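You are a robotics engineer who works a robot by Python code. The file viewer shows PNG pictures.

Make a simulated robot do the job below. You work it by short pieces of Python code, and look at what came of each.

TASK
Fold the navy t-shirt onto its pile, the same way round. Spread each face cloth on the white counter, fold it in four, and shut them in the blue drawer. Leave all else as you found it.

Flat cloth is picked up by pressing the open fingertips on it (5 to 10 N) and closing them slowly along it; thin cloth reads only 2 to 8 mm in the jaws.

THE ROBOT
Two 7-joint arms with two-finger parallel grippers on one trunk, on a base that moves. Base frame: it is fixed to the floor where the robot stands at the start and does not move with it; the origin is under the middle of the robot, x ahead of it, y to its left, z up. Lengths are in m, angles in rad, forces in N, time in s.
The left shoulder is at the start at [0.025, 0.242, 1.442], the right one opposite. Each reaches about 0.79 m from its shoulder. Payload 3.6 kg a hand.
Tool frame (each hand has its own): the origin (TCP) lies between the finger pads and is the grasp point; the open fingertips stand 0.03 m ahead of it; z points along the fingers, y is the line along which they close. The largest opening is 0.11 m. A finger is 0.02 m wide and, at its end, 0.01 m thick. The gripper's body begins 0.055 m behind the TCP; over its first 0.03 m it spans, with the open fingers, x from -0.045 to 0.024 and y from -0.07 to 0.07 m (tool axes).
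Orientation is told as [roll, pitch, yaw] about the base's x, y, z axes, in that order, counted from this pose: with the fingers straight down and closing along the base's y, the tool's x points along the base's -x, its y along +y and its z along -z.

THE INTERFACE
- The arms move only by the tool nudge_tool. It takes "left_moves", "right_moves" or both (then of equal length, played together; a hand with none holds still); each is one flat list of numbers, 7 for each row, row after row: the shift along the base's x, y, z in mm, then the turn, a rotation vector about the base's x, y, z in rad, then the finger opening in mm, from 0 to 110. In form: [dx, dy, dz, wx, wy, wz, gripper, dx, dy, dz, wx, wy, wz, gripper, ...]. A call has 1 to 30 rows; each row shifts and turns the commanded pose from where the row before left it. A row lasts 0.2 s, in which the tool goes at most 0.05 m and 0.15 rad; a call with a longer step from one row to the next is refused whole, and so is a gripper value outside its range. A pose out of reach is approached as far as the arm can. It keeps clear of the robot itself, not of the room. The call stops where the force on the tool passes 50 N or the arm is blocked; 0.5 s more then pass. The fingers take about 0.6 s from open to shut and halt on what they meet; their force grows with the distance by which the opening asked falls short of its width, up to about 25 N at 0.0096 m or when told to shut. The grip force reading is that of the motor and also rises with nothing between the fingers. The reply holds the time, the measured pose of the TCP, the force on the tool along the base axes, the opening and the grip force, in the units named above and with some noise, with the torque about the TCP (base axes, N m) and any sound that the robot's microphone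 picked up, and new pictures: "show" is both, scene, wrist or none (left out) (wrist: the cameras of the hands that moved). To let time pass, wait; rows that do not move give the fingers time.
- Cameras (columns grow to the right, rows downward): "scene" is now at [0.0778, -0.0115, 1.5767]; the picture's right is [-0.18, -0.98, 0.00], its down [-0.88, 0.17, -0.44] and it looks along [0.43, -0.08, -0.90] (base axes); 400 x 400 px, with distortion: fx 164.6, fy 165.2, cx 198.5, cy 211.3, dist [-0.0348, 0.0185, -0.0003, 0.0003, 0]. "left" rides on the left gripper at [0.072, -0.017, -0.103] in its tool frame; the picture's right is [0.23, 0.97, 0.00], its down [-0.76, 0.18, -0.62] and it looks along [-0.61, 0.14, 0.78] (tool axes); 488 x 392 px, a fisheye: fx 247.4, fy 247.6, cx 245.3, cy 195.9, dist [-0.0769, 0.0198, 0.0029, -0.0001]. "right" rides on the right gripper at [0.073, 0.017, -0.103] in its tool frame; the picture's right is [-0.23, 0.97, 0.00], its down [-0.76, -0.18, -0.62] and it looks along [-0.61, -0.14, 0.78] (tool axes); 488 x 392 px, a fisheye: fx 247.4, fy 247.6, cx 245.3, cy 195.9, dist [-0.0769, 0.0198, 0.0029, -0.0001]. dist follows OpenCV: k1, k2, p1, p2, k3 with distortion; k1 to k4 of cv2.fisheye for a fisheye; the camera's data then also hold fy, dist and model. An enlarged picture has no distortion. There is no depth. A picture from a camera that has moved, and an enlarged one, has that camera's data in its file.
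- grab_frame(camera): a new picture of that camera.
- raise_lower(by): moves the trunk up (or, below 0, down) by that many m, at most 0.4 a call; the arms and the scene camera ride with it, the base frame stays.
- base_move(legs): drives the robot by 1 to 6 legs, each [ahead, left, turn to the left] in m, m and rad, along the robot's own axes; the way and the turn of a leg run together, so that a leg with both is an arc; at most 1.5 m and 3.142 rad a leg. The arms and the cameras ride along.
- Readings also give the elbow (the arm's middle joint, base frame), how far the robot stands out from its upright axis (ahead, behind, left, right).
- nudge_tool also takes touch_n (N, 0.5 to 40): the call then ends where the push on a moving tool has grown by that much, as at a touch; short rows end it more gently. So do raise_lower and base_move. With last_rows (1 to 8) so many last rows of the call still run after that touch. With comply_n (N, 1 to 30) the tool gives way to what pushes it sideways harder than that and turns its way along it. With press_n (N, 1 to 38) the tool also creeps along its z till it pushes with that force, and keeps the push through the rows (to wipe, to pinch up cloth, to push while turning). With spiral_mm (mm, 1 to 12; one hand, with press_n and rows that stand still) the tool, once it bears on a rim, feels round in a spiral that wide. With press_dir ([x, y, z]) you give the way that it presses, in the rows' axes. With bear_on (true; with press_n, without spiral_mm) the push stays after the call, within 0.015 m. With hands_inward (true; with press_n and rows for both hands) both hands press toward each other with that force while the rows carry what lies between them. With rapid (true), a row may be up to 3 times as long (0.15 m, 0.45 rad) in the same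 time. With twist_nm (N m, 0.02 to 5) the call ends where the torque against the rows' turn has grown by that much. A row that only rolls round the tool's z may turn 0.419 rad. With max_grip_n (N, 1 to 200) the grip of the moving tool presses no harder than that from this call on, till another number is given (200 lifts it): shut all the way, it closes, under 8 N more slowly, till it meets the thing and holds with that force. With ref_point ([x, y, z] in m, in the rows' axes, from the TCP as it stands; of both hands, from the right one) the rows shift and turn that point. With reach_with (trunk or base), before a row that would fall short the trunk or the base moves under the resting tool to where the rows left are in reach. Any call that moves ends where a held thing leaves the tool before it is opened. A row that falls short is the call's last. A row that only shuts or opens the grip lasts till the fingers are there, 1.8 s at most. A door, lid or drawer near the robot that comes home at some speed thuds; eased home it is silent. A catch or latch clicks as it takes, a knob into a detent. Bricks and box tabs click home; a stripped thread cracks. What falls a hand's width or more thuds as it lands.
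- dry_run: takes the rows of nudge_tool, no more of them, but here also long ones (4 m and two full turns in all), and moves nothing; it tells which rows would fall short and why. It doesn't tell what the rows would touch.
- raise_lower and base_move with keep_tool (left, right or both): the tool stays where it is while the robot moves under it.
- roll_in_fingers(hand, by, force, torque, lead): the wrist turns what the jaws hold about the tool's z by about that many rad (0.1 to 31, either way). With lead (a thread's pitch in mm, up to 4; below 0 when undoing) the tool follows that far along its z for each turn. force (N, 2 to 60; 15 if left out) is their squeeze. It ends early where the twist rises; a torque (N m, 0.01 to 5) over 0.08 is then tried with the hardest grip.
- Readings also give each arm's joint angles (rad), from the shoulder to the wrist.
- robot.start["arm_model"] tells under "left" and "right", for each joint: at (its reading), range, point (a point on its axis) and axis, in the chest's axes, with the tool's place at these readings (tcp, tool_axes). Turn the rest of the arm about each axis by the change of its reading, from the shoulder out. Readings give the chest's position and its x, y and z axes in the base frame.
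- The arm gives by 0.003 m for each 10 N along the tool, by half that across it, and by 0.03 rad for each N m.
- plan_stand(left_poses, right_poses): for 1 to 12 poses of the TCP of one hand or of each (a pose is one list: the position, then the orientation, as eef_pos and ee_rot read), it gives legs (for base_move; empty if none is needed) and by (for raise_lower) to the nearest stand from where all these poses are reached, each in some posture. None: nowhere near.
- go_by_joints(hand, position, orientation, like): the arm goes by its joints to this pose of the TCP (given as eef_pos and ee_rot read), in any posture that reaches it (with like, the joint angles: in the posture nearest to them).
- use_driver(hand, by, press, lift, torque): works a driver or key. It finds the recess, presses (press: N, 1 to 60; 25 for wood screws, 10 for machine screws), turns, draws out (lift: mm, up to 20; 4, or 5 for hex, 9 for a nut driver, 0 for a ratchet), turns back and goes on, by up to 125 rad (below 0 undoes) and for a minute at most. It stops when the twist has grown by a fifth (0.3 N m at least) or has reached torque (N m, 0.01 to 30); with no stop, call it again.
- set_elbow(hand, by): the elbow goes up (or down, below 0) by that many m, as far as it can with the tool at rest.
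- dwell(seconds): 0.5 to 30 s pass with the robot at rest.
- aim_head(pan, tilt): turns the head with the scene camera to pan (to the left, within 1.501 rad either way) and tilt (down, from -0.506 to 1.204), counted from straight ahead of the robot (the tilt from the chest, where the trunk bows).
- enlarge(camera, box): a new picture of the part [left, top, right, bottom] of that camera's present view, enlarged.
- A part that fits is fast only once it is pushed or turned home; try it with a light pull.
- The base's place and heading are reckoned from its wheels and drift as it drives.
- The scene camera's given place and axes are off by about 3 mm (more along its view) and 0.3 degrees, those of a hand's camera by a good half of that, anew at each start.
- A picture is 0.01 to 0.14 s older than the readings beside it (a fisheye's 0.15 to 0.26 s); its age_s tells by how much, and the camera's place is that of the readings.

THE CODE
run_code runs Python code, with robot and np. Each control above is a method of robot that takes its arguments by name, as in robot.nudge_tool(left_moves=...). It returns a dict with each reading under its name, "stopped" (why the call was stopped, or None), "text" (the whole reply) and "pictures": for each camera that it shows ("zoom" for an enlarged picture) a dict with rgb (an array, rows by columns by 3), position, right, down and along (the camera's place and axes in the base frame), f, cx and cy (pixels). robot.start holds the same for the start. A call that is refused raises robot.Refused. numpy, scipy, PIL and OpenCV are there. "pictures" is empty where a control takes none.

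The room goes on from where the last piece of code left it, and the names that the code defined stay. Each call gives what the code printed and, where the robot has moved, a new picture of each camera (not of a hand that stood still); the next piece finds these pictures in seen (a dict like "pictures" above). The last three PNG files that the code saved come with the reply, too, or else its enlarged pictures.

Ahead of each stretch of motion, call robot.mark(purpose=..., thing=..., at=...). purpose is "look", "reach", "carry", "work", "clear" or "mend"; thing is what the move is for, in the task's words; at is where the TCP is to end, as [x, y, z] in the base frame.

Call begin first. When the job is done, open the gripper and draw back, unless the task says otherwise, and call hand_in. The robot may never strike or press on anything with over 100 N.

Request:
begin()

```text
The code runs in /workdir/runs/start0.
clock: 0.0
left_eef_pos: [0.3372, 0.0855, 0.8835]
left_ee_rot: [-0.007, 0.0, 0.002]
left_force: [0.0, 0.0, 0.0]
left_wrist_torque: [0.0, 0.0, 0.0]
left_gripper_width: 0.1099
left_finger_force: 0.0
left_joint angles: [0.101, -0.089, -0.407, 1.34, 0.501, -1.749, 0.958]
left_elbow: [0.0791, 0.203, 1.1359]
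right_eef_pos: [0.4592, -0.1751, 1.0217]
right_ee_rot: [0.004, 0.007, 0.007]
right_force: [0.0, 0.0, 0.0]
right_wrist_torque: [0.0, 0.0, 0.0]
right_gripper_width: 0.1099
right_finger_force: 0.1
right_joint angles: [0.428, -0.077, -0.119, 1.401, 2.278, 2.309, 2.423]
right_elbow: [0.1759, -0.214, 1.169]
trunk travel left (down, up): [-0.555, 0.208]
robot x, y, heading: [0.0009, -0.003, -0.002]
stands out: [0.52, 0.28, 0.3, 0.3]
chest position: [0.0054, -0.0001, 1.4418]
chest axes: [[0.9999, 0.0, -0.0141], [0.0, 1.0, 0.0], [0.0141, 0.0, 0.9999]]
head pan, tilt: [-0.187, 1.117]
at 0 s; pictures: scene, right, left
```

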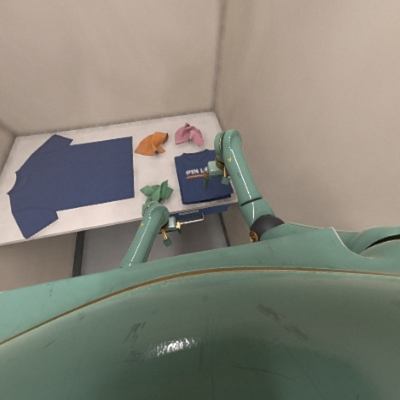

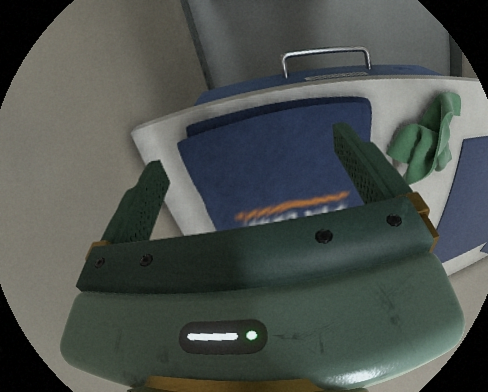

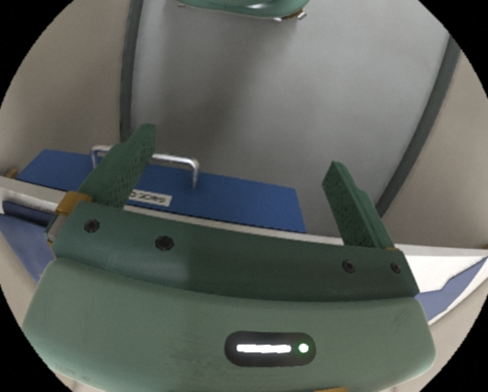

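```python
import json
print(robot.start.keys())
for k,v in robot.start['pictures'].items():
    print(k,{a:b for a,b in v.items() if a!='rgb'})
print(robot.start['arm_model'])
r=robot.enlarge(camera='scene',box=[0,100,135,250])
from PIL import Image
Image.fromarray(r['pictures']['zoom']['rgb']).save('z1.png')
print({a:b for a,b in r['pictures']['zoom'].items() if a!='rgb'}, r['pictures']['zoom']['rgb'].shape)
r=robot.enlarge(camera='scene',box=[125,110,245,240])
Image.fromarray(r['pictures']['zoom']['rgb']).save('z2.png')
r=robot.enlarge(camera='scene',box=[165,140,235,210])
Image.fromarray(r['pictures']['zoom']['rgb']).save('z3.png')
```

```text
dict_keys(['stopped', 'text', 'clock', 'left_eef_pos', 'left_ee_rot', 'left_force', 'left_wrist_torque', 'left_gripper_width', 'left_finger_force', 'left_joint angles', 'left_elbow', 'right_eef_pos', 'right_ee_rot', 'right_force', 'right_wrist_torque', 'right_gripper_width', 'right_finger_force', 'right_joint angles', 'right_elbow', 'trunk travel left (down, up)', 'robot x, y, heading', 'stands out', 'chest position', 'chest axes', 'head pan, tilt', 'pictures', 'arm_model'])
scene {'position': array([ 0.0778, -0.0115,  1.5767]), 'right': array([-0.1848, -0.9828,  0.    ]), 'down': array([-0.8833,  0.1661, -0.4383]), 'along': array([ 0.4308, -0.081 , -0.8988]), 'f': 164.6, 'cx': 198.5, 'cy': 211.3, 'fy': 165.2, 'dist': array([-0.0348,  0.0185, -0.0003,  0.0003,  0.    ]), 'model': 'radial', 'age_s': 0.029}
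right {'position': array([ 0.3875, -0.1588,  1.125 ]), 'right': array([0.2195, 0.9757, 0.0033]), 'down': array([ 0.767 , -0.1746,  0.6174]), 'along': array([ 0.6029, -0.1329, -0.7866]), 'f': 247.4, 'cx': 245.3, 'cy': 195.9, 'fy': 247.6, 'dist': array([-0.0769,  0.0198,  0.0029, -0.0001]), 'model': 'fisheye', 'age_s': 0.214}
left {'position': array([0.2645, 0.0691, 0.9868]), 'right': array([-0.2302,  0.9731, -0.0065]), 'down': array([0.7613, 0.1842, 0.6217]), 'along': array([ 0.6062,  0.1381, -0.7832]), 'f': 247.4, 'cx': 245.3, 'cy': 195.9, 'fy': 247.6, 'dist': array([-0.0769,  0.0198,  0.0029, -0.0001]), 'model': 'fisheye', 'age_s': 0.233}
{'left': {'at': [0.1021, -0.08814, -0.40596, 1.34041, 0.50056, -1.74952, 0.95871], 'range': [[-1.15192, 2.96706], [-0.40143, 2.56563], [-2.56563, 2.56563], [0.03491, 2.51327], [-2.86234, 2.86234], [-2.86234, 2.86234], [-3.00197, 3.00197]], 'point': [[0.0195, 0.1737, 0.0002], [0.0195, 0.2418, 0.0002], [0.0291, 0.2335, -0.0925], [0.0778, 0.2028, -0.3052], [0.1585, 0.1658, -0.3435], [0.3366, 0.0868, -0.3633], [0.3374, 0.0864, -0.4183]], 'axis': [[0.0, -1.0, 0.0], [0.9948, 0.0, 0.1022], [-0.1018, 0.0881, 0.9909], [-0.4012, -0.9151, 0.0401], [-0.9095, 0.4031, 0.1012], [-0.7145, -0.4953, 0.4942], [-0.0138, 0.0076, 0.9999]], 'slides': [False, False, False, False, False, False, False], 'tcp': [0.3392, 0.0854, -0.5533], 'tool_axes': [[-0.9999, -0.0022, -0.0137], [-0.0021, 1.0, -0.0076], [0.0138, -0.0076, -0.9999]]}, 'right': {'at': [0.42743, -0.07645, -0.11833, 1.40237, 2.27713, 2.30872, 2.42234], 'range': [[-1.15192, 2.96706], [-0.40143, 2.56563], [-2.56563, 2.56563], [0.03491, 2.51327], [-2.86234, 2.86234], [-2.86234, 2.86234], [-3.00197, 3.00197]], 'point': [[0.0195, -0.1736, 0.0003], [0.0195, -0.2417, 0.0003], [0.0582, -0.2345, -0.0847], [0.1748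, -0.2144, -0.2706], [0.2704, -0.2009, -0.2745], [0.4577, -0.1757, -0.2232], [0.4582, -0.1755, -0.2782]], 'axis': [[0.0, -1.0, 0.0], [-0.9099, 0.0, -0.4148], [0.4136, 0.0764, -0.9073], [0.1389, -0.9901, -0.02], [0.9564, 0.1289, 0.262], [0.5695, 0.6576, -0.4933], [0.0075, 0.004, -1.0]], 'slides': [False, False, False, False, False, False, False], 'tcp': [0.4592, -0.1749, -0.4132], 'tool_axes': [[-0.9999, -0.0073, -0.0076], [-0.0073, 1.0, 0.0039], [0.0075, 0.004, -1.0]]}}
{'position': array([ 0.0778, -0.0115,  1.5767]), 'right': array([-0.1848, -0.9828,  0.    ]), 'down': array([-0.8833,  0.1661, -0.4383]), 'along': array([ 0.4308, -0.081 , -0.8988]), 'f': 433.5, 'cx': 548.3, 'cy': 296.5, 'age_s': 0.029} (400, 400, 3)
at 0 s; pictures: z1.png, z2.png, z3.png
```

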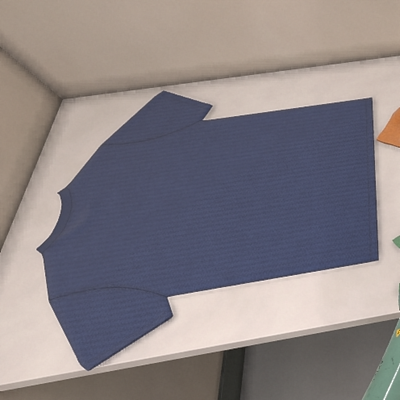

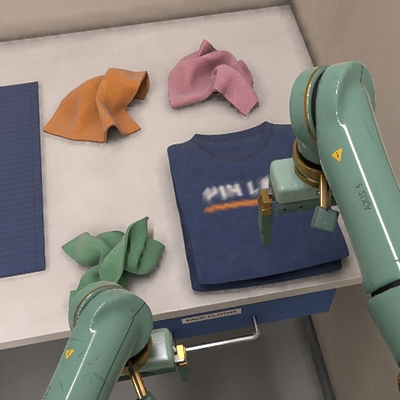

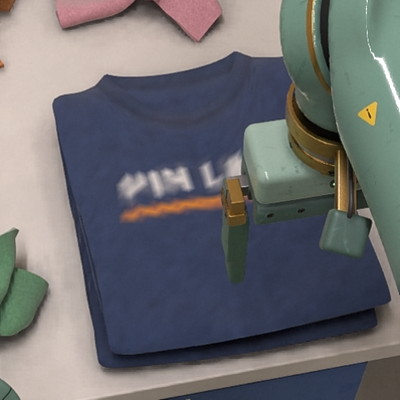

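```python
import cv2, numpy as np
from PIL import Image
np.set_printoptions(precision=4,suppress=True,linewidth=150)
def K_(c): return np.array([[c['f'],0,c['cx']],[0,c.get('fy',c['f']),c['cy']],[0,0,1.]])
def Rm(c): return np.array([c['right'],c['down'],c['along']],float)
def ray(c,u,v):
    p=np.array([[[u,v]]],float)
    m=c.get('model')
    if m=='fisheye': q=cv2.fisheye.undistortPoints(p,K_(c),np.array(c['dist'],float))[0,0]
    elif m=='radial': q=cv2.undistortPoints(p,K_(c),np.array(c['dist'],float))[0,0]
    else: q=np.array([(u-c['cx'])/c['f'],(v-c['cy'])/c.get('fy',c['f'])])
    d=Rm(c).T@np.array([q[0],q[1],1.]); return d/np.linalg.norm(d)
def onz(c,u,v,z):
    d=ray(c,u,v); p=np.array(c['position']); return p+d*(z-p[2])/d[2]
def onplane(c,u,v,ax,val):
    d=ray(c,u,v); p=np.array(c['position']); return p+d*(val-p[ax])/d[ax]
def proj(c,P):
    P=np.atleast_2d(np.array(P,float)); Q=(P-np.array(c['position']))@Rm(c).T
    m=c.get('model'); 
    if m=='fisheye':
        r=np.hypot(Q[:,0],Q[:,1]); th=np.arctan2(r,Q[:,2]); k=c['dist']
        td=th*(1+k[0]*th**2+k[1]*th**4+k[2]*th**6+k[3]*th**8)
        x=Q[:,0]/np.maximum(r,1e-9)*td; y=Q[:,1]/np.maximum(r,1e-9)*td
        bad=th>1.45
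    else:
        z=np.maximum(Q[:,2],1e-6); x=Q[:,0]/z; y=Q[:,1]/z; bad=Q[:,2]<=0
        if m=='radial':
            k1,k2,p1,p2,k3=c['dist']; r2=x*x+y*y; s=1+k1*r2+k2*r2**2+k3*r2**3
            x,y=x*s+2*p1*x*y+p2*(r2+2*x*x), y*s+p1*(r2+2*y*y)+2*p2*x*y
    out=np.stack([c['f']*x+c['cx'],c.get('fy',c['f'])*y+c['cy']],1); out[bad]=-1e4
    return out
def tri(*obs):
    A=np.zeros((3,3));b=np.zeros(3);L=[]
    for c,u,v in obs:
        d=ray(c,u,v);p=np.array(c['position']);M=np.eye(3)-np.outer(d,d);A+=M;b+=M@p;L.append((M,p))
    X=np.linalg.solve(A,b); return X,[round(float(np.linalg.norm(M@(X-p))),4) for M,p in L]
def save(c,name,s=1):
    im=c['rgb'] if isinstance(c,dict) else c
    if s!=1: im=cv2.resize(im,None,fx=s,fy=s,interpolation=cv2.INTER_CUBIC)
    Image.fromarray(im).save(name)
def zoom(cam,box,name=None,s=2):
    c=robot.enlarge(camera=cam,box=[int(b) for b in box])['pictures']['zoom']
    if name: save(c,name,s)
    return c
S0=robot.start['pictures']
save(S0['right'],'a.png',2); save(S0['left'],'b.png',2)
z2=zoom('scene',[165,140,255,230],'c.png')
print({a:b for a,b in z2.items() if a!='rgb'})
```

```text
{'position': array([ 0.0778, -0.0115,  1.5767]), 'right': array([-0.1848, -0.9828,  0.    ]), 'down': array([-0.8833,  0.1661, -0.4383]), 'along': array([ 0.4308, -0.081 , -0.8988]), 'f': 725.4, 'cx': 148.7, 'cy': 316.6, 'age_s': 0.029}
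at 0 s; pictures: a.png, b.png, c.png
```

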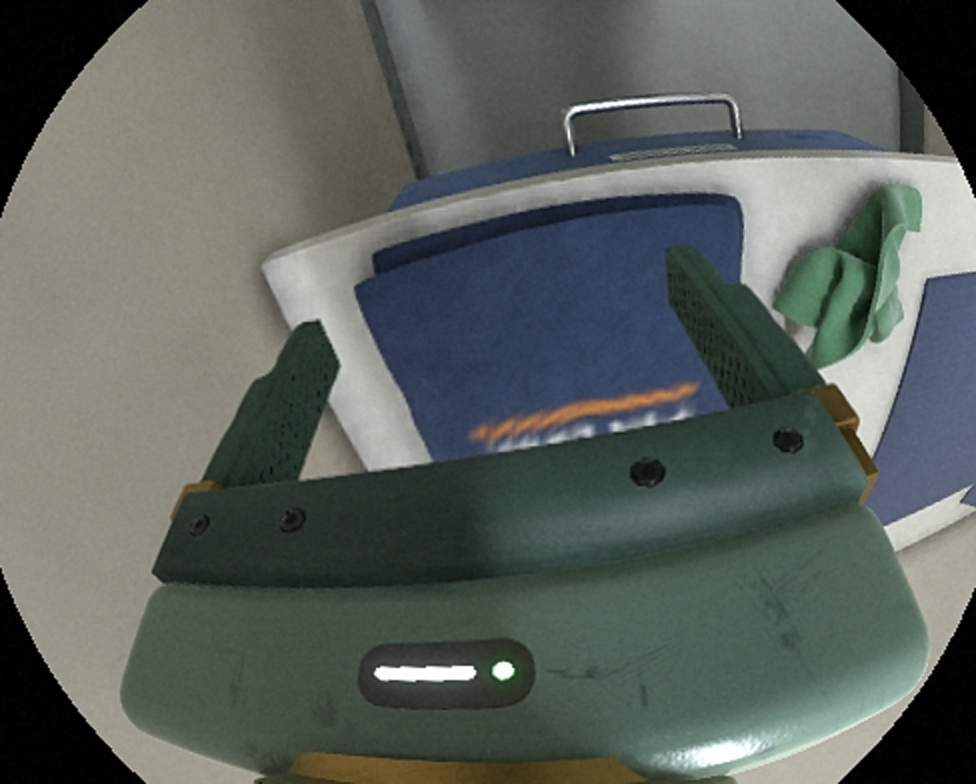

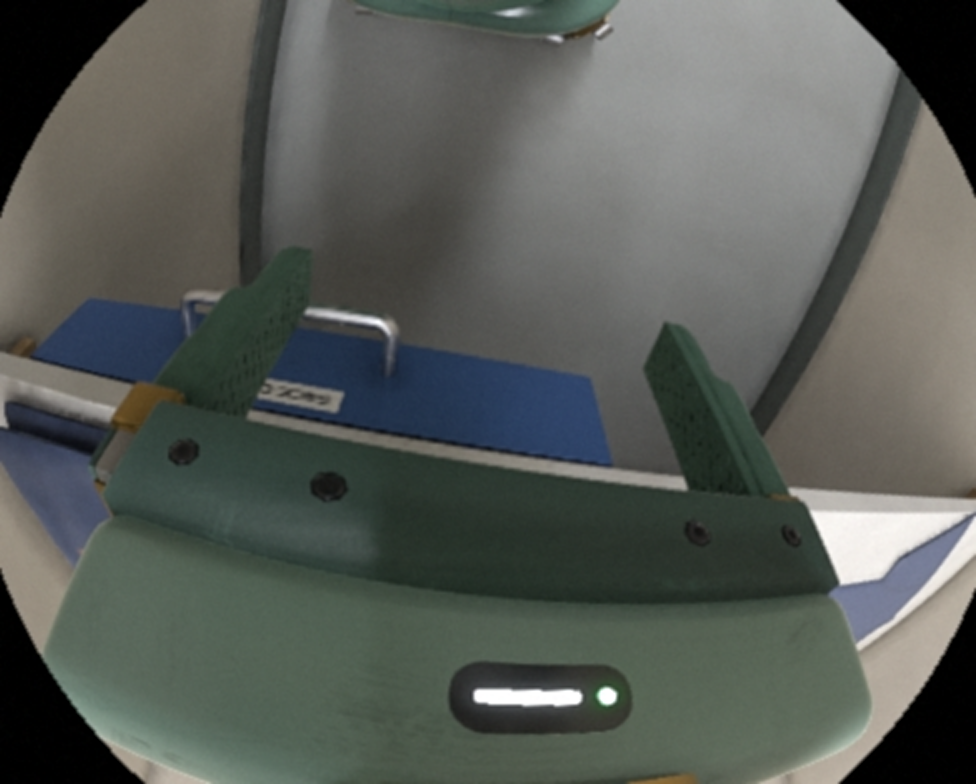

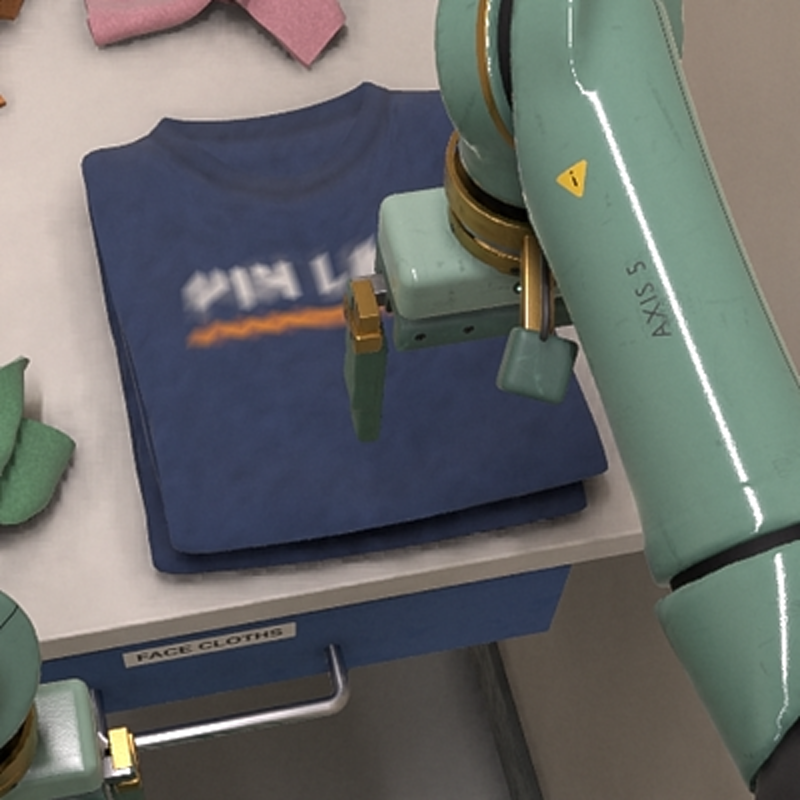

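```python
z1=zoom('scene',[0,100,135,250])
R0,L0,C0=S0['right'],S0['left'],S0['scene']
h=lambda u,v:((u-0.5)/2,(v-0.5)/2)
print('pile top near right',tri((z2,*h(606,470)),(R0,*h(356,287))))
print('pile low near right',tri((z2,*h(586,506)),(R0,*h(373,254))))
print('pile low near left',tri((z2,*h(158,572)),(R0,*h(738,197))))
print('hem near',tri((z1,378,261),(R0,*h(928,279))))
print('handle R attach',tri((z2,*h(333,648)),(R0,*h(573,153)),(L0,*h(187,335))))
print('handle L attach',tri((R0,*h(740,138)),(L0,*h(389,376))))
print('handle R bend',tri((z2,*h(342,703)),(R0,*h(569,111)),(L0,*h(187,297))))
print('handle L bend',tri((R0,*h(733,98)),(L0,*h(392,323))))
print('drawer low right',tri((z2,*h(550,629)),(R0,*h(408,183)),(L0,*h(89,299))))
print('drawer low left',tri((R0,*h(836,130)),(L0,*h(590,378))))
print('label right low',tri((z2,*h(297,637)),(R0,*h(612,154))))
print('sleeve near',tri((z1,173,316),(L0,*h(905,556))))
```

```text
pile top near right (array([ 0.4997, -0.2746,  0.8452]), [0.0025, 0.0025])
pile low near right (array([ 0.4826, -0.2586,  0.8379]), [0.0025, 0.0025])
pile low near left (array([ 0.4932, -0.0063,  0.8215]), [0.0017, 0.0017])
hem near (array([0.5886, 0.2477, 0.8083]), [0.0016, 0.0016])
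handle R attach (array([ 0.4666, -0.1091,  0.7308]), [0.0024, 0.001, 0.0034])
handle L attach (array([0.4671, 0.0456, 0.728 ]), [0.0002, 0.0002])
handle R bend (array([ 0.4305, -0.1056,  0.7311]), [0.0008, 0.0008, 0.0001])
handle L bend (array([0.429 , 0.0431, 0.725 ]), [0.001, 0.001])
drawer low right (array([ 0.4714, -0.2552,  0.695 ]), [0.0041, 0.0035, 0.0007])
drawer low left (array([0.4631, 0.1914, 0.6903]), [0.0003, 0.0003])
label right low (array([ 0.4654, -0.0836,  0.7639]), [0.0002, 0.0002])
sleeve near (array([0.5363, 0.6415, 0.8057]), [0.0039, 0.0039])
at 0 s; pictures: 006_zoom.png
```

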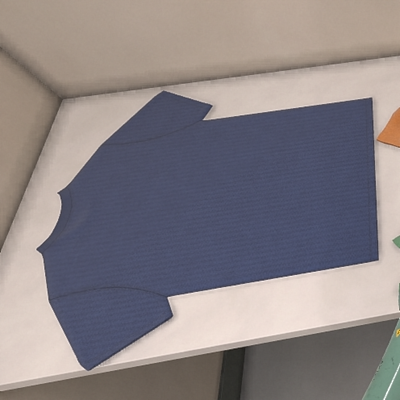

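```python
ZT=0.81
def warp(c,xr,yr,z,res):
    xs=np.arange(xr[1],xr[0],-res); ys=np.arange(yr[1],yr[0],-res)
    X,Y=np.meshgrid(xs,ys,indexing='ij'); P=np.stack([X.ravel(),Y.ravel(),np.full(X.size,z)],1)
    uv=proj(c,P).reshape(X.shape+(2,)).astype(np.float32)
    im=cv2.remap(c['rgb'],uv[...,0],uv[...,1],cv2.INTER_CUBIC)
    H,W=c['rgb'].shape[:2]
    ok=(uv[...,0]>=1)&(uv[...,0]<=W-2)&(uv[...,1]>=1)&(uv[...,1]<=H-2)
    return im,ok
def grid(im,xr,yr,res,step):
    im=im.copy(); ov=im.copy()
    for x in np.arange(np.ceil(xr[0]/step)*step,xr[1],step):
        v=int(round((xr[1]-x)/res)); cv2.line(ov,(0,v),(im.shape[1],v),(255,255,0),1)
    for y in np.arange(np.ceil(yr[0]/step)*step,yr[1],step):
        u=int(round((yr[1]-y)/res)); cv2.line(ov,(u,0),(u,im.shape[0]),(255,255,0),1)
    im=cv2.addWeighted(ov,0.25,im,0.75,0)
    for x in np.arange(np.ceil(xr[0]/step)*step,xr[1],step):
        v=int(round((xr[1]-x)/res)); cv2.putText(im,'%.2f'%x,(1,v-2),0,0.4,(255,0,0),1)
    for y in np.arange(np.ceil(yr[0]/step)*step,yr[1],step):
        u=int(round((yr[1]-y)/res)); cv2.putText(im,'%.2f'%y,(u+1,11),0,0.4,(255,0,0),1)
    return im
def topview(xr,yr,name,z=None,res=0.0015,step=0.1,cam='scene',tile=70,g=True):
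    z=ZT if z is None else z
    c=robot.grab_frame(camera=cam)['pictures'][cam]
    im,ok=warp(c,xr,yr,z,res)
    H,W=c['rgb'].shape[:2]
    X,Y=np.meshgrid(np.linspace(*xr,25),np.linspace(*yr,25)); uv=proj(c,np.stack([X.ravel(),Y.ravel(),np.full(X.size,z)],1))
    uv=uv[(uv[:,0]>0)&(uv[:,0]<W)&(uv[:,1]>0)&(uv[:,1]<H)]
    if tile and len(uv):
        lo=uv.min(0)-2; hi=uv.max(0)+2
        nu=max(1,int(np.ceil((hi[0]-lo[0])/(tile-6)))); nv=max(1,int(np.ceil((hi[1]-lo[1])/(tile-6))))
        for i in range(nu):
            for j in range(nv):
                a=int(np.clip(lo[0]+i*(tile-6)-3,0,W-tile)); b=int(np.clip(lo[1]+j*(tile-6)-3,0,H-tile))
                if not ((uv[:,0]>a-8)&(uv[:,0]<a+tile+8)&(uv[:,1]>b-8)&(uv[:,1]<b+tile+8)).any(): continue
                zc=zoom(cam,[a,b,a+tile,b+tile]); i2,o2=warp(zc,xr,yr,z,res); im[o2]=i2[o2]
    out=grid(im,xr,yr,res,step) if g else im
    if name: save(out,name)
    return im
T0=topview((0.35,1.25),(-0.5,1.2),'a.png')
```

```text
at 0 s; pictures: a.png
```

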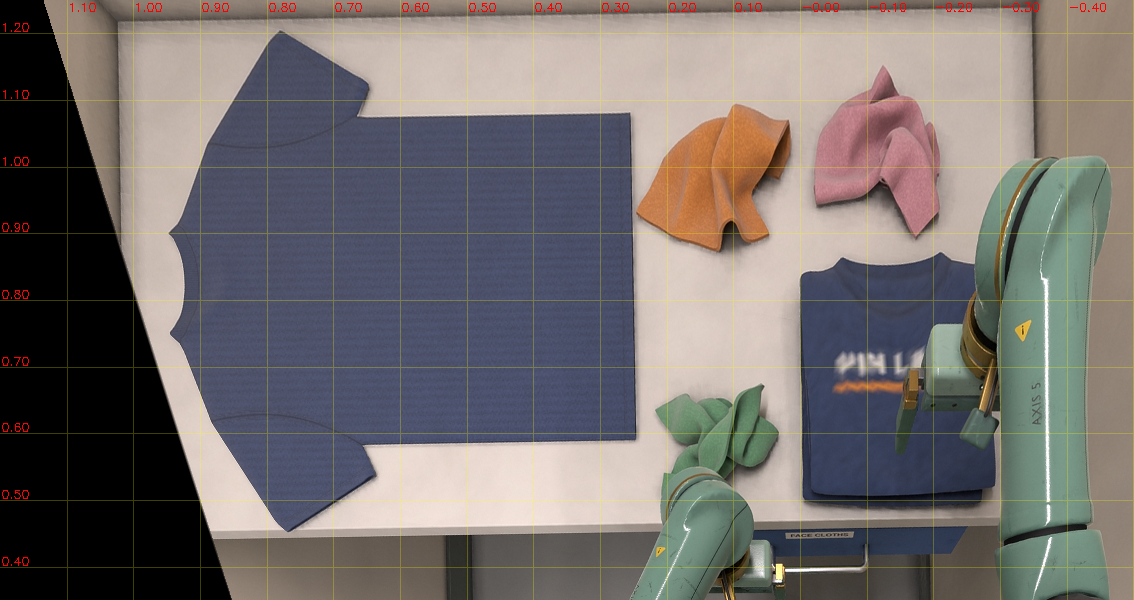

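```python
T1=topview((-0.2,1.4),(-0.7,1.3),'a.png',z=0.0,res=0.002,tile=100)
def ps(l=None,r=None):
    kw={}
    if l: kw['left_poses']=l
    if r: kw['right_poses']=r
    try:
        o=robot.plan_stand(**kw); return o['text'] if o else None
    except robot.Refused as e: return 'REF '+str(e)
print(ps([[1.05,0.85,0.84,0,0,0]],[[1.06,0.30,0.84,0,0,0]]))
print(ps([[1.05,0.85,0.84,0,-0.5,0]],[[1.06,0.30,0.84,0,-0.5,0]]))
print(ps([[1.15,0.75,0.84,0,-0.5,0]]))
print(ps([[0.6,0.85,0.84,0,0,0]],[[0.6,0.30,0.84,0,0,0]]))
print(ps([[0.85,0.85,0.84,0,0,0]],[[0.85,0.30,0.84,0,0,0]]))
print(ps([[0.95,0.85,0.84,0,0,0]],[[0.95,0.30,0.84,0,0,0]]))
print([m for m in dir(robot) if not m.startswith('_')])
```

```text
legs: None
by: None
legs: [[0.375, 0.525, 0.0]]
by: -0.3
legs: [[0.375, 0.525, 0.0], [0.0, 0.0, -0.524]]
by: -0.3
legs: [[0.225, 0.225, 0.0]]
by: -0.4
legs: [[0.375, 0.375, 0.0]]
by: -0.3
legs: [[0.375, 0.525, 0.0]]
by: -0.3
['Refused', 'start']
at 0 s; pictures: scene, a.png
```

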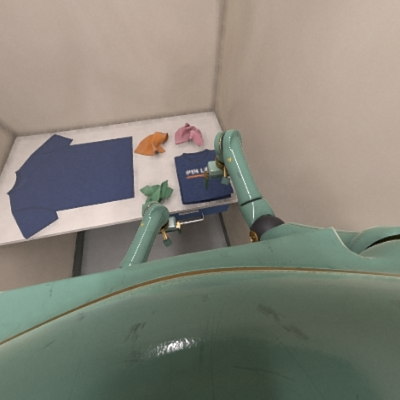

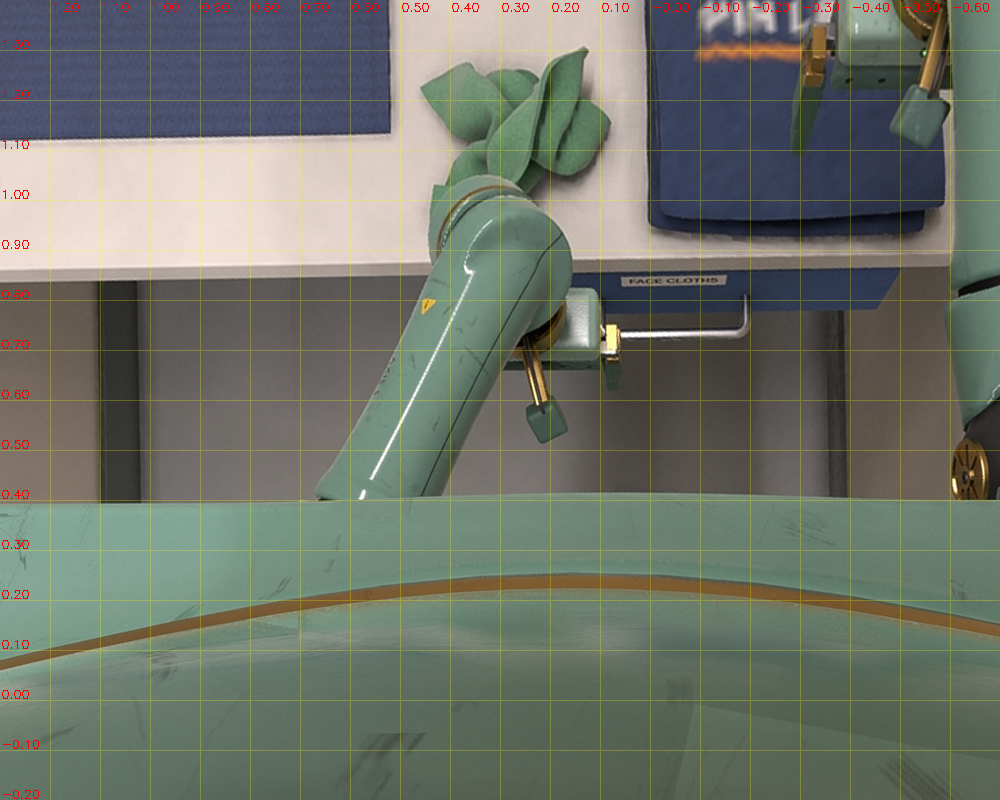

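```python
for x in [0.6,0.7,0.8,0.9,0.95,1.0,1.05,1.1,1.2,1.4]:
    print(x,ps([[x,0.45,0.84,0,0,0]]).replace('\n',' '),'|',ps([[x,0.45,0.84,0,-0.5,0]]).replace('\n',' '),'|',ps([[x,0.45,1.3,0,-1.5,0]]).replace('\n',' '))
for y in [1.0,1.3,1.6]:
    print('y',y,ps([[0.3,y,0.9,0,0,0]]).replace('\n',' '))
print(ps([[-1.0,0.3,0.9,0,0,0]]))
for z in [0.1,0.2,0.3,0.4]:
    print(z,onz(L0,245,16,z),onz(L0,180,5,z),onz(L0,305,12,z))
zoom('left',[150,0,340,100],'a.png')
```

```text
0.6 legs: [] by: -0.5 | legs: [] by: -0.4 | legs: [] by: 0.0
0.7 legs: [[0.15, 0.0, 0.0]] by: -0.4 | legs: [[0.075, 0.075, 0.0]] by: -0.3 | legs: [[0.075, 0.0, 0.0]] by: 0.0
0.8 legs: [[0.225, 0.075, 0.0]] by: -0.4 | legs: [[0.15, 0.0, 0.0]] by: -0.4 | legs: [[0.15, 0.075, 0.0]] by: 0.0
0.9 legs: [[0.3, 0.15, 0.0], [0.0, 0.0, -0.262]] by: -0.3 | legs: [[0.225, 0.075, 0.0]] by: -0.4 | legs: [[0.225, 0.15, 0.0]] by: 0.0
0.95 legs: [[0.3, 0.225, 0.0], [0.0, 0.0, -0.524]] by: -0.3 | legs: [[0.225, 0.075, 0.0], [0.0, 0.0, -0.262]] by: -0.4 | legs: [[0.3, 0.15, 0.0]] by: 0.0
1.0 legs: [[0.375, 0.3, 0.0], [0.0, 0.0, -0.524]] by: -0.3 | legs: [[0.3, 0.225, 0.0], [0.0, 0.0, -0.262]] by: -0.3 | legs: [[0.3, 0.15, 0.0]] by: -0.1
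1.05 legs: [[0.375, 0.3, 0.0], [0.0, 0.0, -0.524]] by: -0.3 | legs: [[0.3, 0.225, 0.0], [0.0, 0.0, -0.524]] by: -0.3 | legs: [[0.3, 0.15, 0.0], [0.0, 0.0, -0.262]] by: -0.1
1.1 legs: [[0.375, 0.3, 0.0], [0.0, 0.0, -0.524]] by: -0.3 | legs: [[0.375, 0.3, 0.0], [0.0, 0.0, -0.524]] by: -0.3 | legs: [[0.3, 0.15, 0.0], [0.0, 0.0, -0.524]] by: -0.1
1.2 legs: None by: None | legs: [[0.375, 0.3, 0.0], [0.0, 0.0, -0.524]] by: -0.3 | legs: [[0.375, 0.3, 0.0], [0.0, 0.0, -0.524]] by: -0.2
1.4 legs: None by: None | legs: None by: None | legs: None by: None
y 1.0 legs: [[0.15, 0.375, 0.0]] by: -0.1
y 1.3 legs: [[0.15, 0.675, 0.0]] by: -0.1
y 1.6 legs: None by: None
legs: [[-0.6, 0.075, 0.0]]
by: -0.2
0.1 [0.1939 0.0454 0.1   ] [ 0.1834 -0.1884  0.1   ] [0.1156 0.2394 0.1   ]
0.2 [0.2019 0.0481 0.2   ] [ 0.1926 -0.1593  0.2   ] [0.1324 0.2202 0.2   ]
0.3 [0.2098 0.0508 0.3   ] [ 0.2017 -0.1303  0.3   ] [0.1492 0.201  0.3   ]
0.4 [0.2178 0.0534 0.4   ] [ 0.2109 -0.1013  0.4   ] [0.166  0.1818 0.4   ]
at 0 s; pictures: scene, a.png
```

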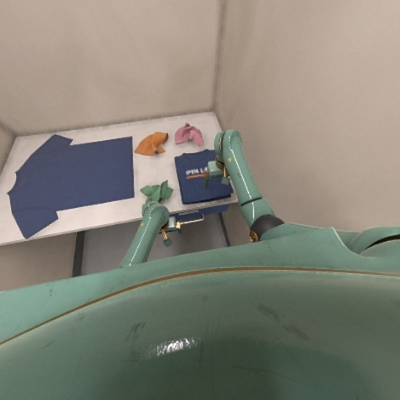

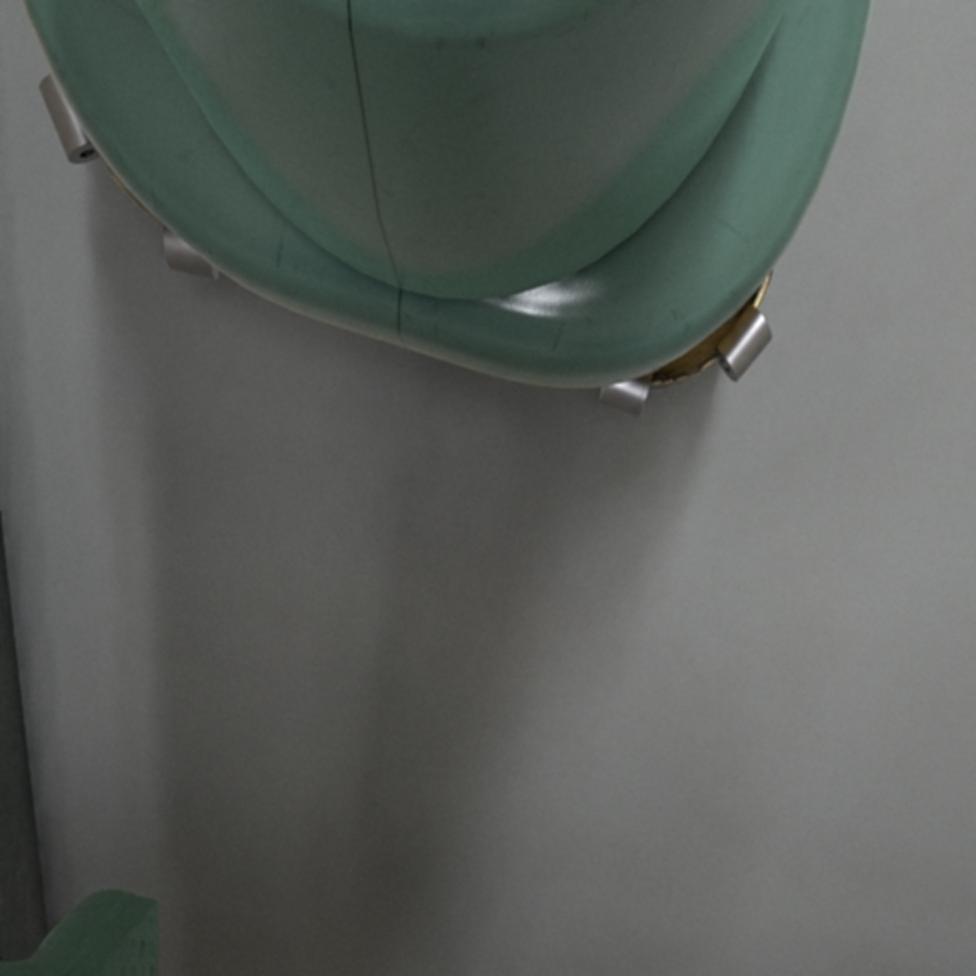

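```python
from scipy.spatial.transform import Rotation as Rot, Slerp
from scipy.optimize import least_squares
AM=robot.start['arm_model']
R_DOWN=np.diag([-1.,1,-1])
def Rtool(rpy): return Rot.from_euler('xyz',rpy).as_matrix()@R_DOWN
def rpy_of(R): return Rot.from_matrix(R@R_DOWN.T).as_euler('xyz')
def fk(side,q):
    m=AM[side]; R=np.eye(3); t=np.zeros(3); pts=[]
    for i in range(7):
        a=np.array(m['axis'][i]); a=a/np.linalg.norm(a); p=np.array(m['point'][i]); pts.append(R@p+t)
        Ri=Rot.from_rotvec(a*(q[i]-m['at'][i])).as_matrix()
        t=R@(p-Ri@p)+t; R=R@Ri
    return R@np.array(m['tcp'])+t, R@np.array(m['tool_axes']).T, np.array(pts)
p,R,pts=fk('left',robot.start['left_joint angles'])
CA=np.array(robot.start['chest axes']).T; CP=np.array(robot.start['chest position'])
print(CA@p+CP, rpy_of(CA@R), CA@pts[3]+CP)
print(np.linalg.norm(pts[3]-pts[1]),np.linalg.norm(pts[5]-pts[3]),np.linalg.norm(p-pts[5]))
o=robot.dry_run(left_moves=[100,100,100,0,0,0,50, 400,0,0,0,0,0,50])
print(o.keys()); print(o['text'])
o=robot.dry_run(left_moves=[100,100,100,0,0,0,50])
print(o['text'])
try:
    zoom('left',[150,-100,340,60],'a.png',1)
except Exception as e: print(e)
zoom('left',[0,0,488,30],'b.png',1)
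```

```text
[0.3359 0.0844 0.8835] [-0.009   0.0017  0.0007] [0.0785 0.2024 1.1355]
0.31335132256862785 0.2894979248224578 0.19002294599109965
dict_keys(['stopped', 'text', 'left hand would fall short', 'pictures'])
left hand would fall short: row 2 (row 2: the arm is stretched; short by 0.275 m and 0.0 rad; no clear posture reaches the last pose from here; it does with the base 0.2 m ahead and 0.0 to the left and the trunk moved by -0.3; with reach_with the robot looks for a place from which the rows are in reach)
every row is in reach
-100 is not a number from 0 to 392
at 0 s; pictures: scene, b.png
```

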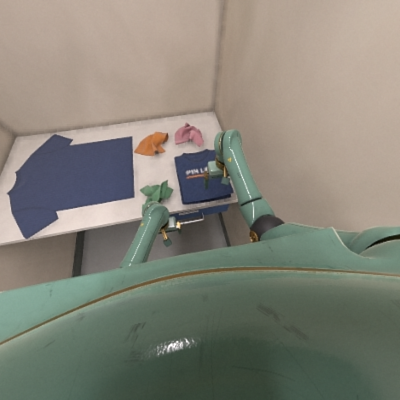

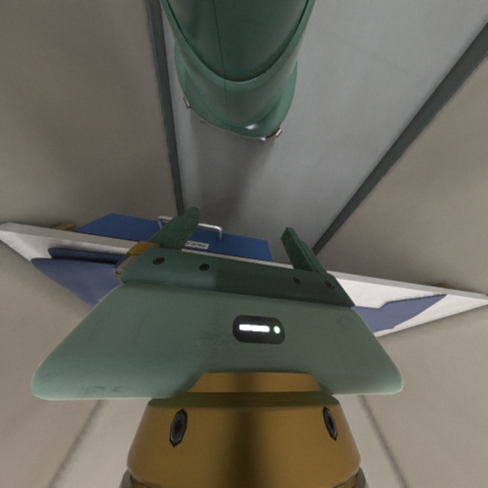

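```python
ST=dict(robot.start)
def upd(o,show=True):
    global ST
    for k,v in o.items():
        if k not in('pictures','text'): ST[k]=v
    if show: status(o)
    return o
def status(o=None):
    o=o or ST
    if o.get('stopped'): print('STOPPED:',o['stopped'])
    for s in('left','right'):
        print(s[0].upper(),np.round(ST[s+'_eef_pos'],4),np.round(ST[s+'_ee_rot'],2),'F',ST[s+'_force'],'w',ST[s+'_gripper_width'],'g',ST[s+'_finger_force'],'elb',np.round(ST[s+'_elbow'],2),'q',np.round(ST[s+'_joint angles'],2))
    print('base',ST['robot x, y, heading'],'chest',ST['chest position'],np.round(ST['chest axes'][0],3),'t',ST['clock'])
    known=('clock','left_','right_','trunk travel','robot x','stands out','chest','head pan')
    for ln in o.get('text','').split('\n'):
        if ln and not ln.startswith(known): print('  >',ln)
def pose(s): return np.array(ST[s+'_eef_pos'],float),Rtool(ST[s+'_ee_rot'])
GR={'left':110.,'right':110.}
def base_to(x,y,th,**kw):
    bx,by,bt=ST['robot x, y, heading']; d=np.array([x-bx,y-by]); dt=th-bt
    a=bt+dt/2; c,s=np.cos(a),np.sin(a); v=np.array([c*d[0]+s*d[1],-s*d[0]+c*d[1]])
    if abs(dt)>1e-3: v*= (dt/2)/np.sin(dt/2)
    return upd(robot.base_move(legs=[[float(v[0]),float(v[1]),float(dt)]],**kw))
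robot.mark(purpose='reach',thing='navy t-shirt',at=[0.49,0.75,0.90])
base_to(0.12,0.46,0)
upd(robot.raise_lower(by=-0.23,keep_tool='both'))
upd(robot.aim_head(pan=0.0,tilt=1.0),False)
print(ST['stands out'],ST['trunk travel left (down, up)'])
T=topview((0.3,1.25),(-0.1,1.1),'a.png',res=0.0012,tile=100)
```

```text
L [0.4615 0.5477 0.8834] [-0.01  0.   -0.01] F [-0.1, -0.1, -0.1] w 0.1099 g 0.1 elb [0.21 0.68 1.14] q [ 0.13 -0.03 -0.5   1.34  0.58 -1.75  1.03]
R [0.5802 0.2858 1.0218] [ 0.    0.01 -0.  ] F [-0.1, 0.3, 0.5] w 0.1099 g 0.1 elb [0.3  0.25 1.17] q [ 0.43 -0.08 -0.12  1.4   2.28  2.31  2.42]
base [0.1242, 0.4646, -0.013] chest [0.129, 0.4664, 1.4416] [ 1.    -0.012 -0.014] t 4.0
L [0.4616 0.5464 0.8845] [-0.01  0.   -0.01] F [0.0, -0.2, -0.3] w 0.1099 g 0.0 elb [0.2  0.67 1.07] q [ 0.08 -0.08 -0.42  1.6   0.65 -2.07  1.12]
R [0.5802 0.2852 1.0224] [ 0.    0.01 -0.  ] F [-0.1, 0.1, 0.0] w 0.1099 g 0.0 elb [0.32 0.21 1.12] q [ 0.51  0.07 -0.28  1.57  2.2   2.71  2.3 ]
base [0.1242, 0.4645, -0.013] chest [0.1344, 0.4656, 1.3807] [ 1.    -0.012 -0.03 ] t 5.6
  > left hand out of reach, approached as far as the arm can: row 1
[0.52, 0.28, 0.3, 0.31] [-0.494, 0.27]
at 7 s; pictures: scene, right, left, a.png
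```

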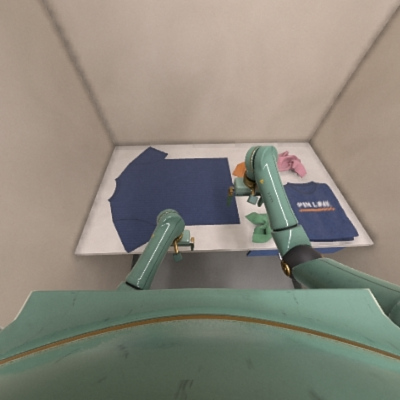

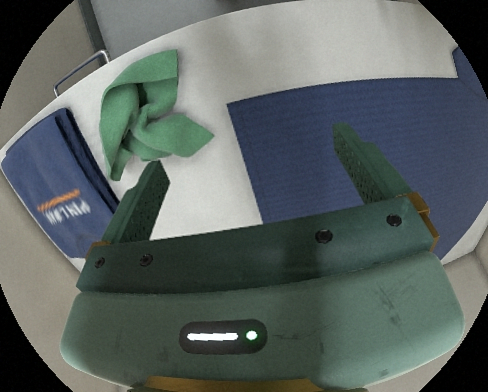

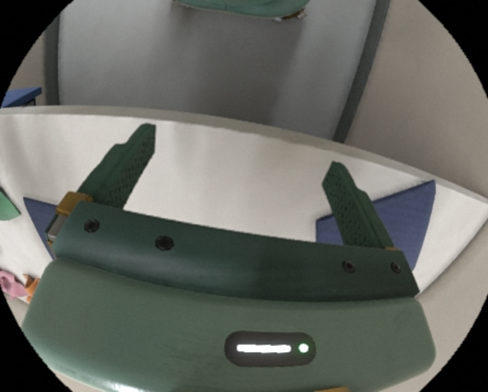

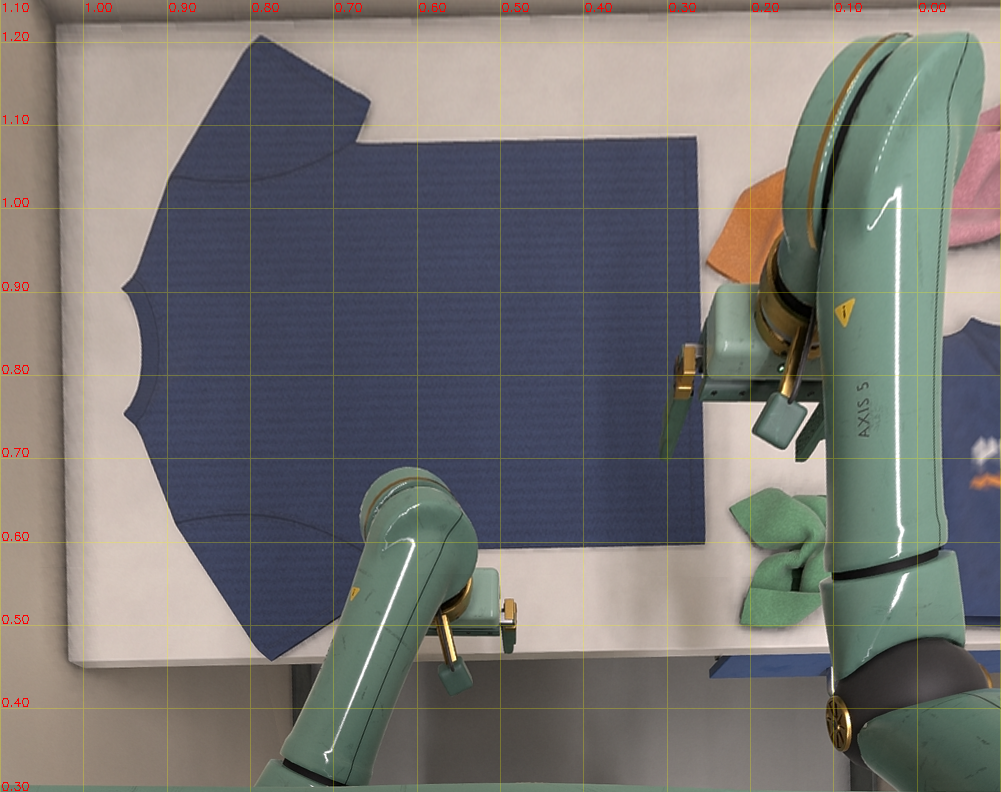

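```python
Ls,Rs,Cs=seen['left'],seen['right'],seen['scene']
print('tip',onz(Ls,435,180,ZT),'sleeve low',onz(Ls,316,219,ZT),'hem L',onz(Ls,23,197,ZT))
print('hem R',onz(Rs,227,104,ZT),'armpit',onz(Rs,457,78,ZT))
print(tri((Ls,23,197),(Rs,227,104)))
def path_rows(s,wps,n,start=None,g0=None):
    """wps: list of (pos,rpy or R,grip); n: rows per segment"""
    p0,R0=start if start is not None else pose(s); g=GR[s] if g0 is None else g0
    P=[p0];Rr=[R0];G=[g]
    for w in wps:
        P.append(np.array(w[0],float) if w[0] is not None else P[-1])
        Rr.append(Rr[-1] if w[1] is None else (np.array(w[1]) if np.ndim(w[1])==2 else Rtool(w[1])))
        G.append(G[-1] if w[2] is None else w[2])
    return P,Rr,G
from scipy.interpolate import PchipInterpolator
def plan(L=None,R=None,v=0.035,w=0.11,nmin=1,start=None):
    D={}
    for s,wp in(('left',L),('right',R)):
        if wp: D[s]=path_rows(s,wp,0,start=(start or {}).get(s))
    m=len(next(iter(D.values()))[0])-1
    dur=np.zeros(m)
    for s,(P,Rr,G) in D.items():
        assert len(P)-1==m
        for i in range(m):
            dur[i]=max(dur[i],np.linalg.norm(P[i+1]-P[i])/v,Rot.from_matrix(Rr[i+1]@Rr[i].T).magnitude()/w,0.3)
    t=np.r_[0,np.cumsum(dur)]
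    N=max(nmin,int(np.ceil(t[-1])))
    while True:
        u=np.linspace(0,1,N+1); 
        if N>=4:
            wgt=np.ones(N); wgt[0]=wgt[-1]=0.5; u=np.r_[0,np.cumsum(wgt)]/wgt.sum()
        ts=np.clip(u*t[-1],0,t[-1]); out={}; ok=True
        for s,(P,Rr,G) in D.items():
            PP=PchipInterpolator(t,np.array(P))(ts) if m>1 else np.array([P[0]+(P[1]-P[0])*a for a in u])
            RR=Slerp(t,Rot.from_matrix(np.array(Rr)))(ts); GG=np.interp(ts,t,G)
            dp=np.diff(PP,axis=0); dr=(RR[1:]*RR[:-1].inv()).as_rotvec()
            if np.linalg.norm(dp,axis=1).max()>min(0.049,v*1.25) or np.linalg.norm(dr,axis=1).max()>0.148: ok=False
            out[s]=np.c_[dp*1000,dr,GG[1:]]
        if ok: return out
        N+=1
def flat(a): return [float(x) for x in np.round(np.array(a),4).ravel()]
def dry(rows):
    kw={}
    for s,a in rows.items():
        if len(a)>30:
            k=int(np.ceil(len(a)/30)); b=[]
            for i in range(0,len(a),k):
                c=a[i:i+k]; r=Rot.identity()
                for x in c: r=Rot.from_rotvec(x[3:6])*r
                b.append(np.r_[c[:,:3].sum(0),r.as_rotvec(),c[-1,6]])
            a=np.array(b)
        kw[s+'_moves']=flat(a)
    t=robot.dry_run(**kw)['text']; return t
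def run(rows,check=True,show=True,**kw):
    if check:
        t=dry(rows)
        if 'every row is in reach' not in t: print('DRY:',t); raise RuntimeError('not in reach')
    N=len(next(iter(rows.values()))); k=int(np.ceil(N/30)); n=int(np.ceil(N/k))
    for i in range(0,N,n):
        o=robot.nudge_tool(**{s+'_moves':flat(a[i:i+n]) for s,a in rows.items()},**kw)
        for s,a in rows.items(): GR[s]=float(a[i:i+n][-1,6])
        upd(o,False)
        if o['stopped']: break
    if show: status(o)
    return o
def go(L=None,R=None,v=0.035,w=0.11,nmin=1,**kw): return run(plan(L,R,v,w,nmin),**kw)
rows=plan(L=[([0.492,0.755,0.875],[0,0,0],50)],R=[([0.612,0.290,0.875],[0,0,0],50)])
print(len(rows['left']),dry(rows))
```

```text
tip [0.4556 0.7669 0.81  ] sleeve low [0.5398 0.6382 0.81  ] hem L [0.5996 0.2495 0.81  ]
hem R [0.5946 0.2581 0.81  ] armpit [0.5851 0.6566 0.81  ]
(array([0.5929, 0.2588, 0.8158]), [0.0002, 0.0002])
7 every row is in reach
at 7 s; pictures: scene
```

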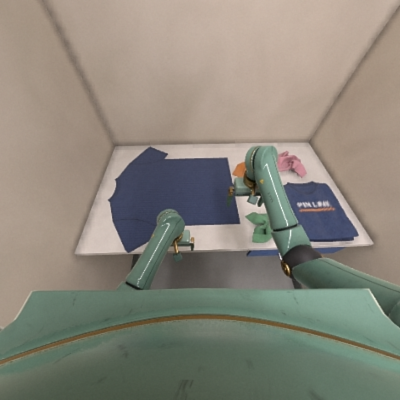

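```python
robot.mark(purpose='reach',thing='navy t-shirt, near sleeve and hem corner',at=[0.492,0.755,0.875])
run(rows)
upd(robot.raise_lower(by=-0.17,keep_tool='both'))
```

```text
L [0.492  0.7552 0.874 ] [0. 0. 0.] F [0.0, -0.2, -0.1] w 0.0502 g 0.0 elb [0.2  0.79 1.08] q [ 0.09  0.26 -0.12  1.59  0.92 -1.98  0.78]
R [0.6117 0.2907 0.8746] [-0.  0. -0.] F [-0.7, 0.0, 0.0] w 0.0502 g 0.0 elb [0.33 0.28 1.13] q [ 0.55 -0.18  0.08  0.94  2.4   1.75  2.64]
base [0.1242, 0.4645, -0.013] chest [0.1347, 0.466, 1.3799] [ 1.    -0.012 -0.03 ] t 8.6
  > left joints allow a turn about the tool's z of: [4.014, -1.571]
  > right joints allow a turn about the tool's z of: [0.349, -5.76]
L [0.4915 0.7553 0.8755] [0. 0. 0.] F [0.0, -0.2, -0.1] w 0.0502 g 0.1 elb [0.25 0.88 0.95] q [ 0.25  0.6  -0.2   2.16  1.95 -2.82  1.8 ]
R [0.6122 0.2904 0.8751] [-0.  0. -0.] F [0.1, 0.0, -0.1] w 0.0502 g 0.0 elb [0.36 0.19 0.95] q [ 0.66  0.14 -0.39  1.63  2.19  2.87  2.27]
base [0.1242, 0.4645, -0.013] chest [0.1698, 0.4653, 1.2106] [ 0.992 -0.012 -0.127] t 11.8
at 12 s; pictures: scene, right, left
```

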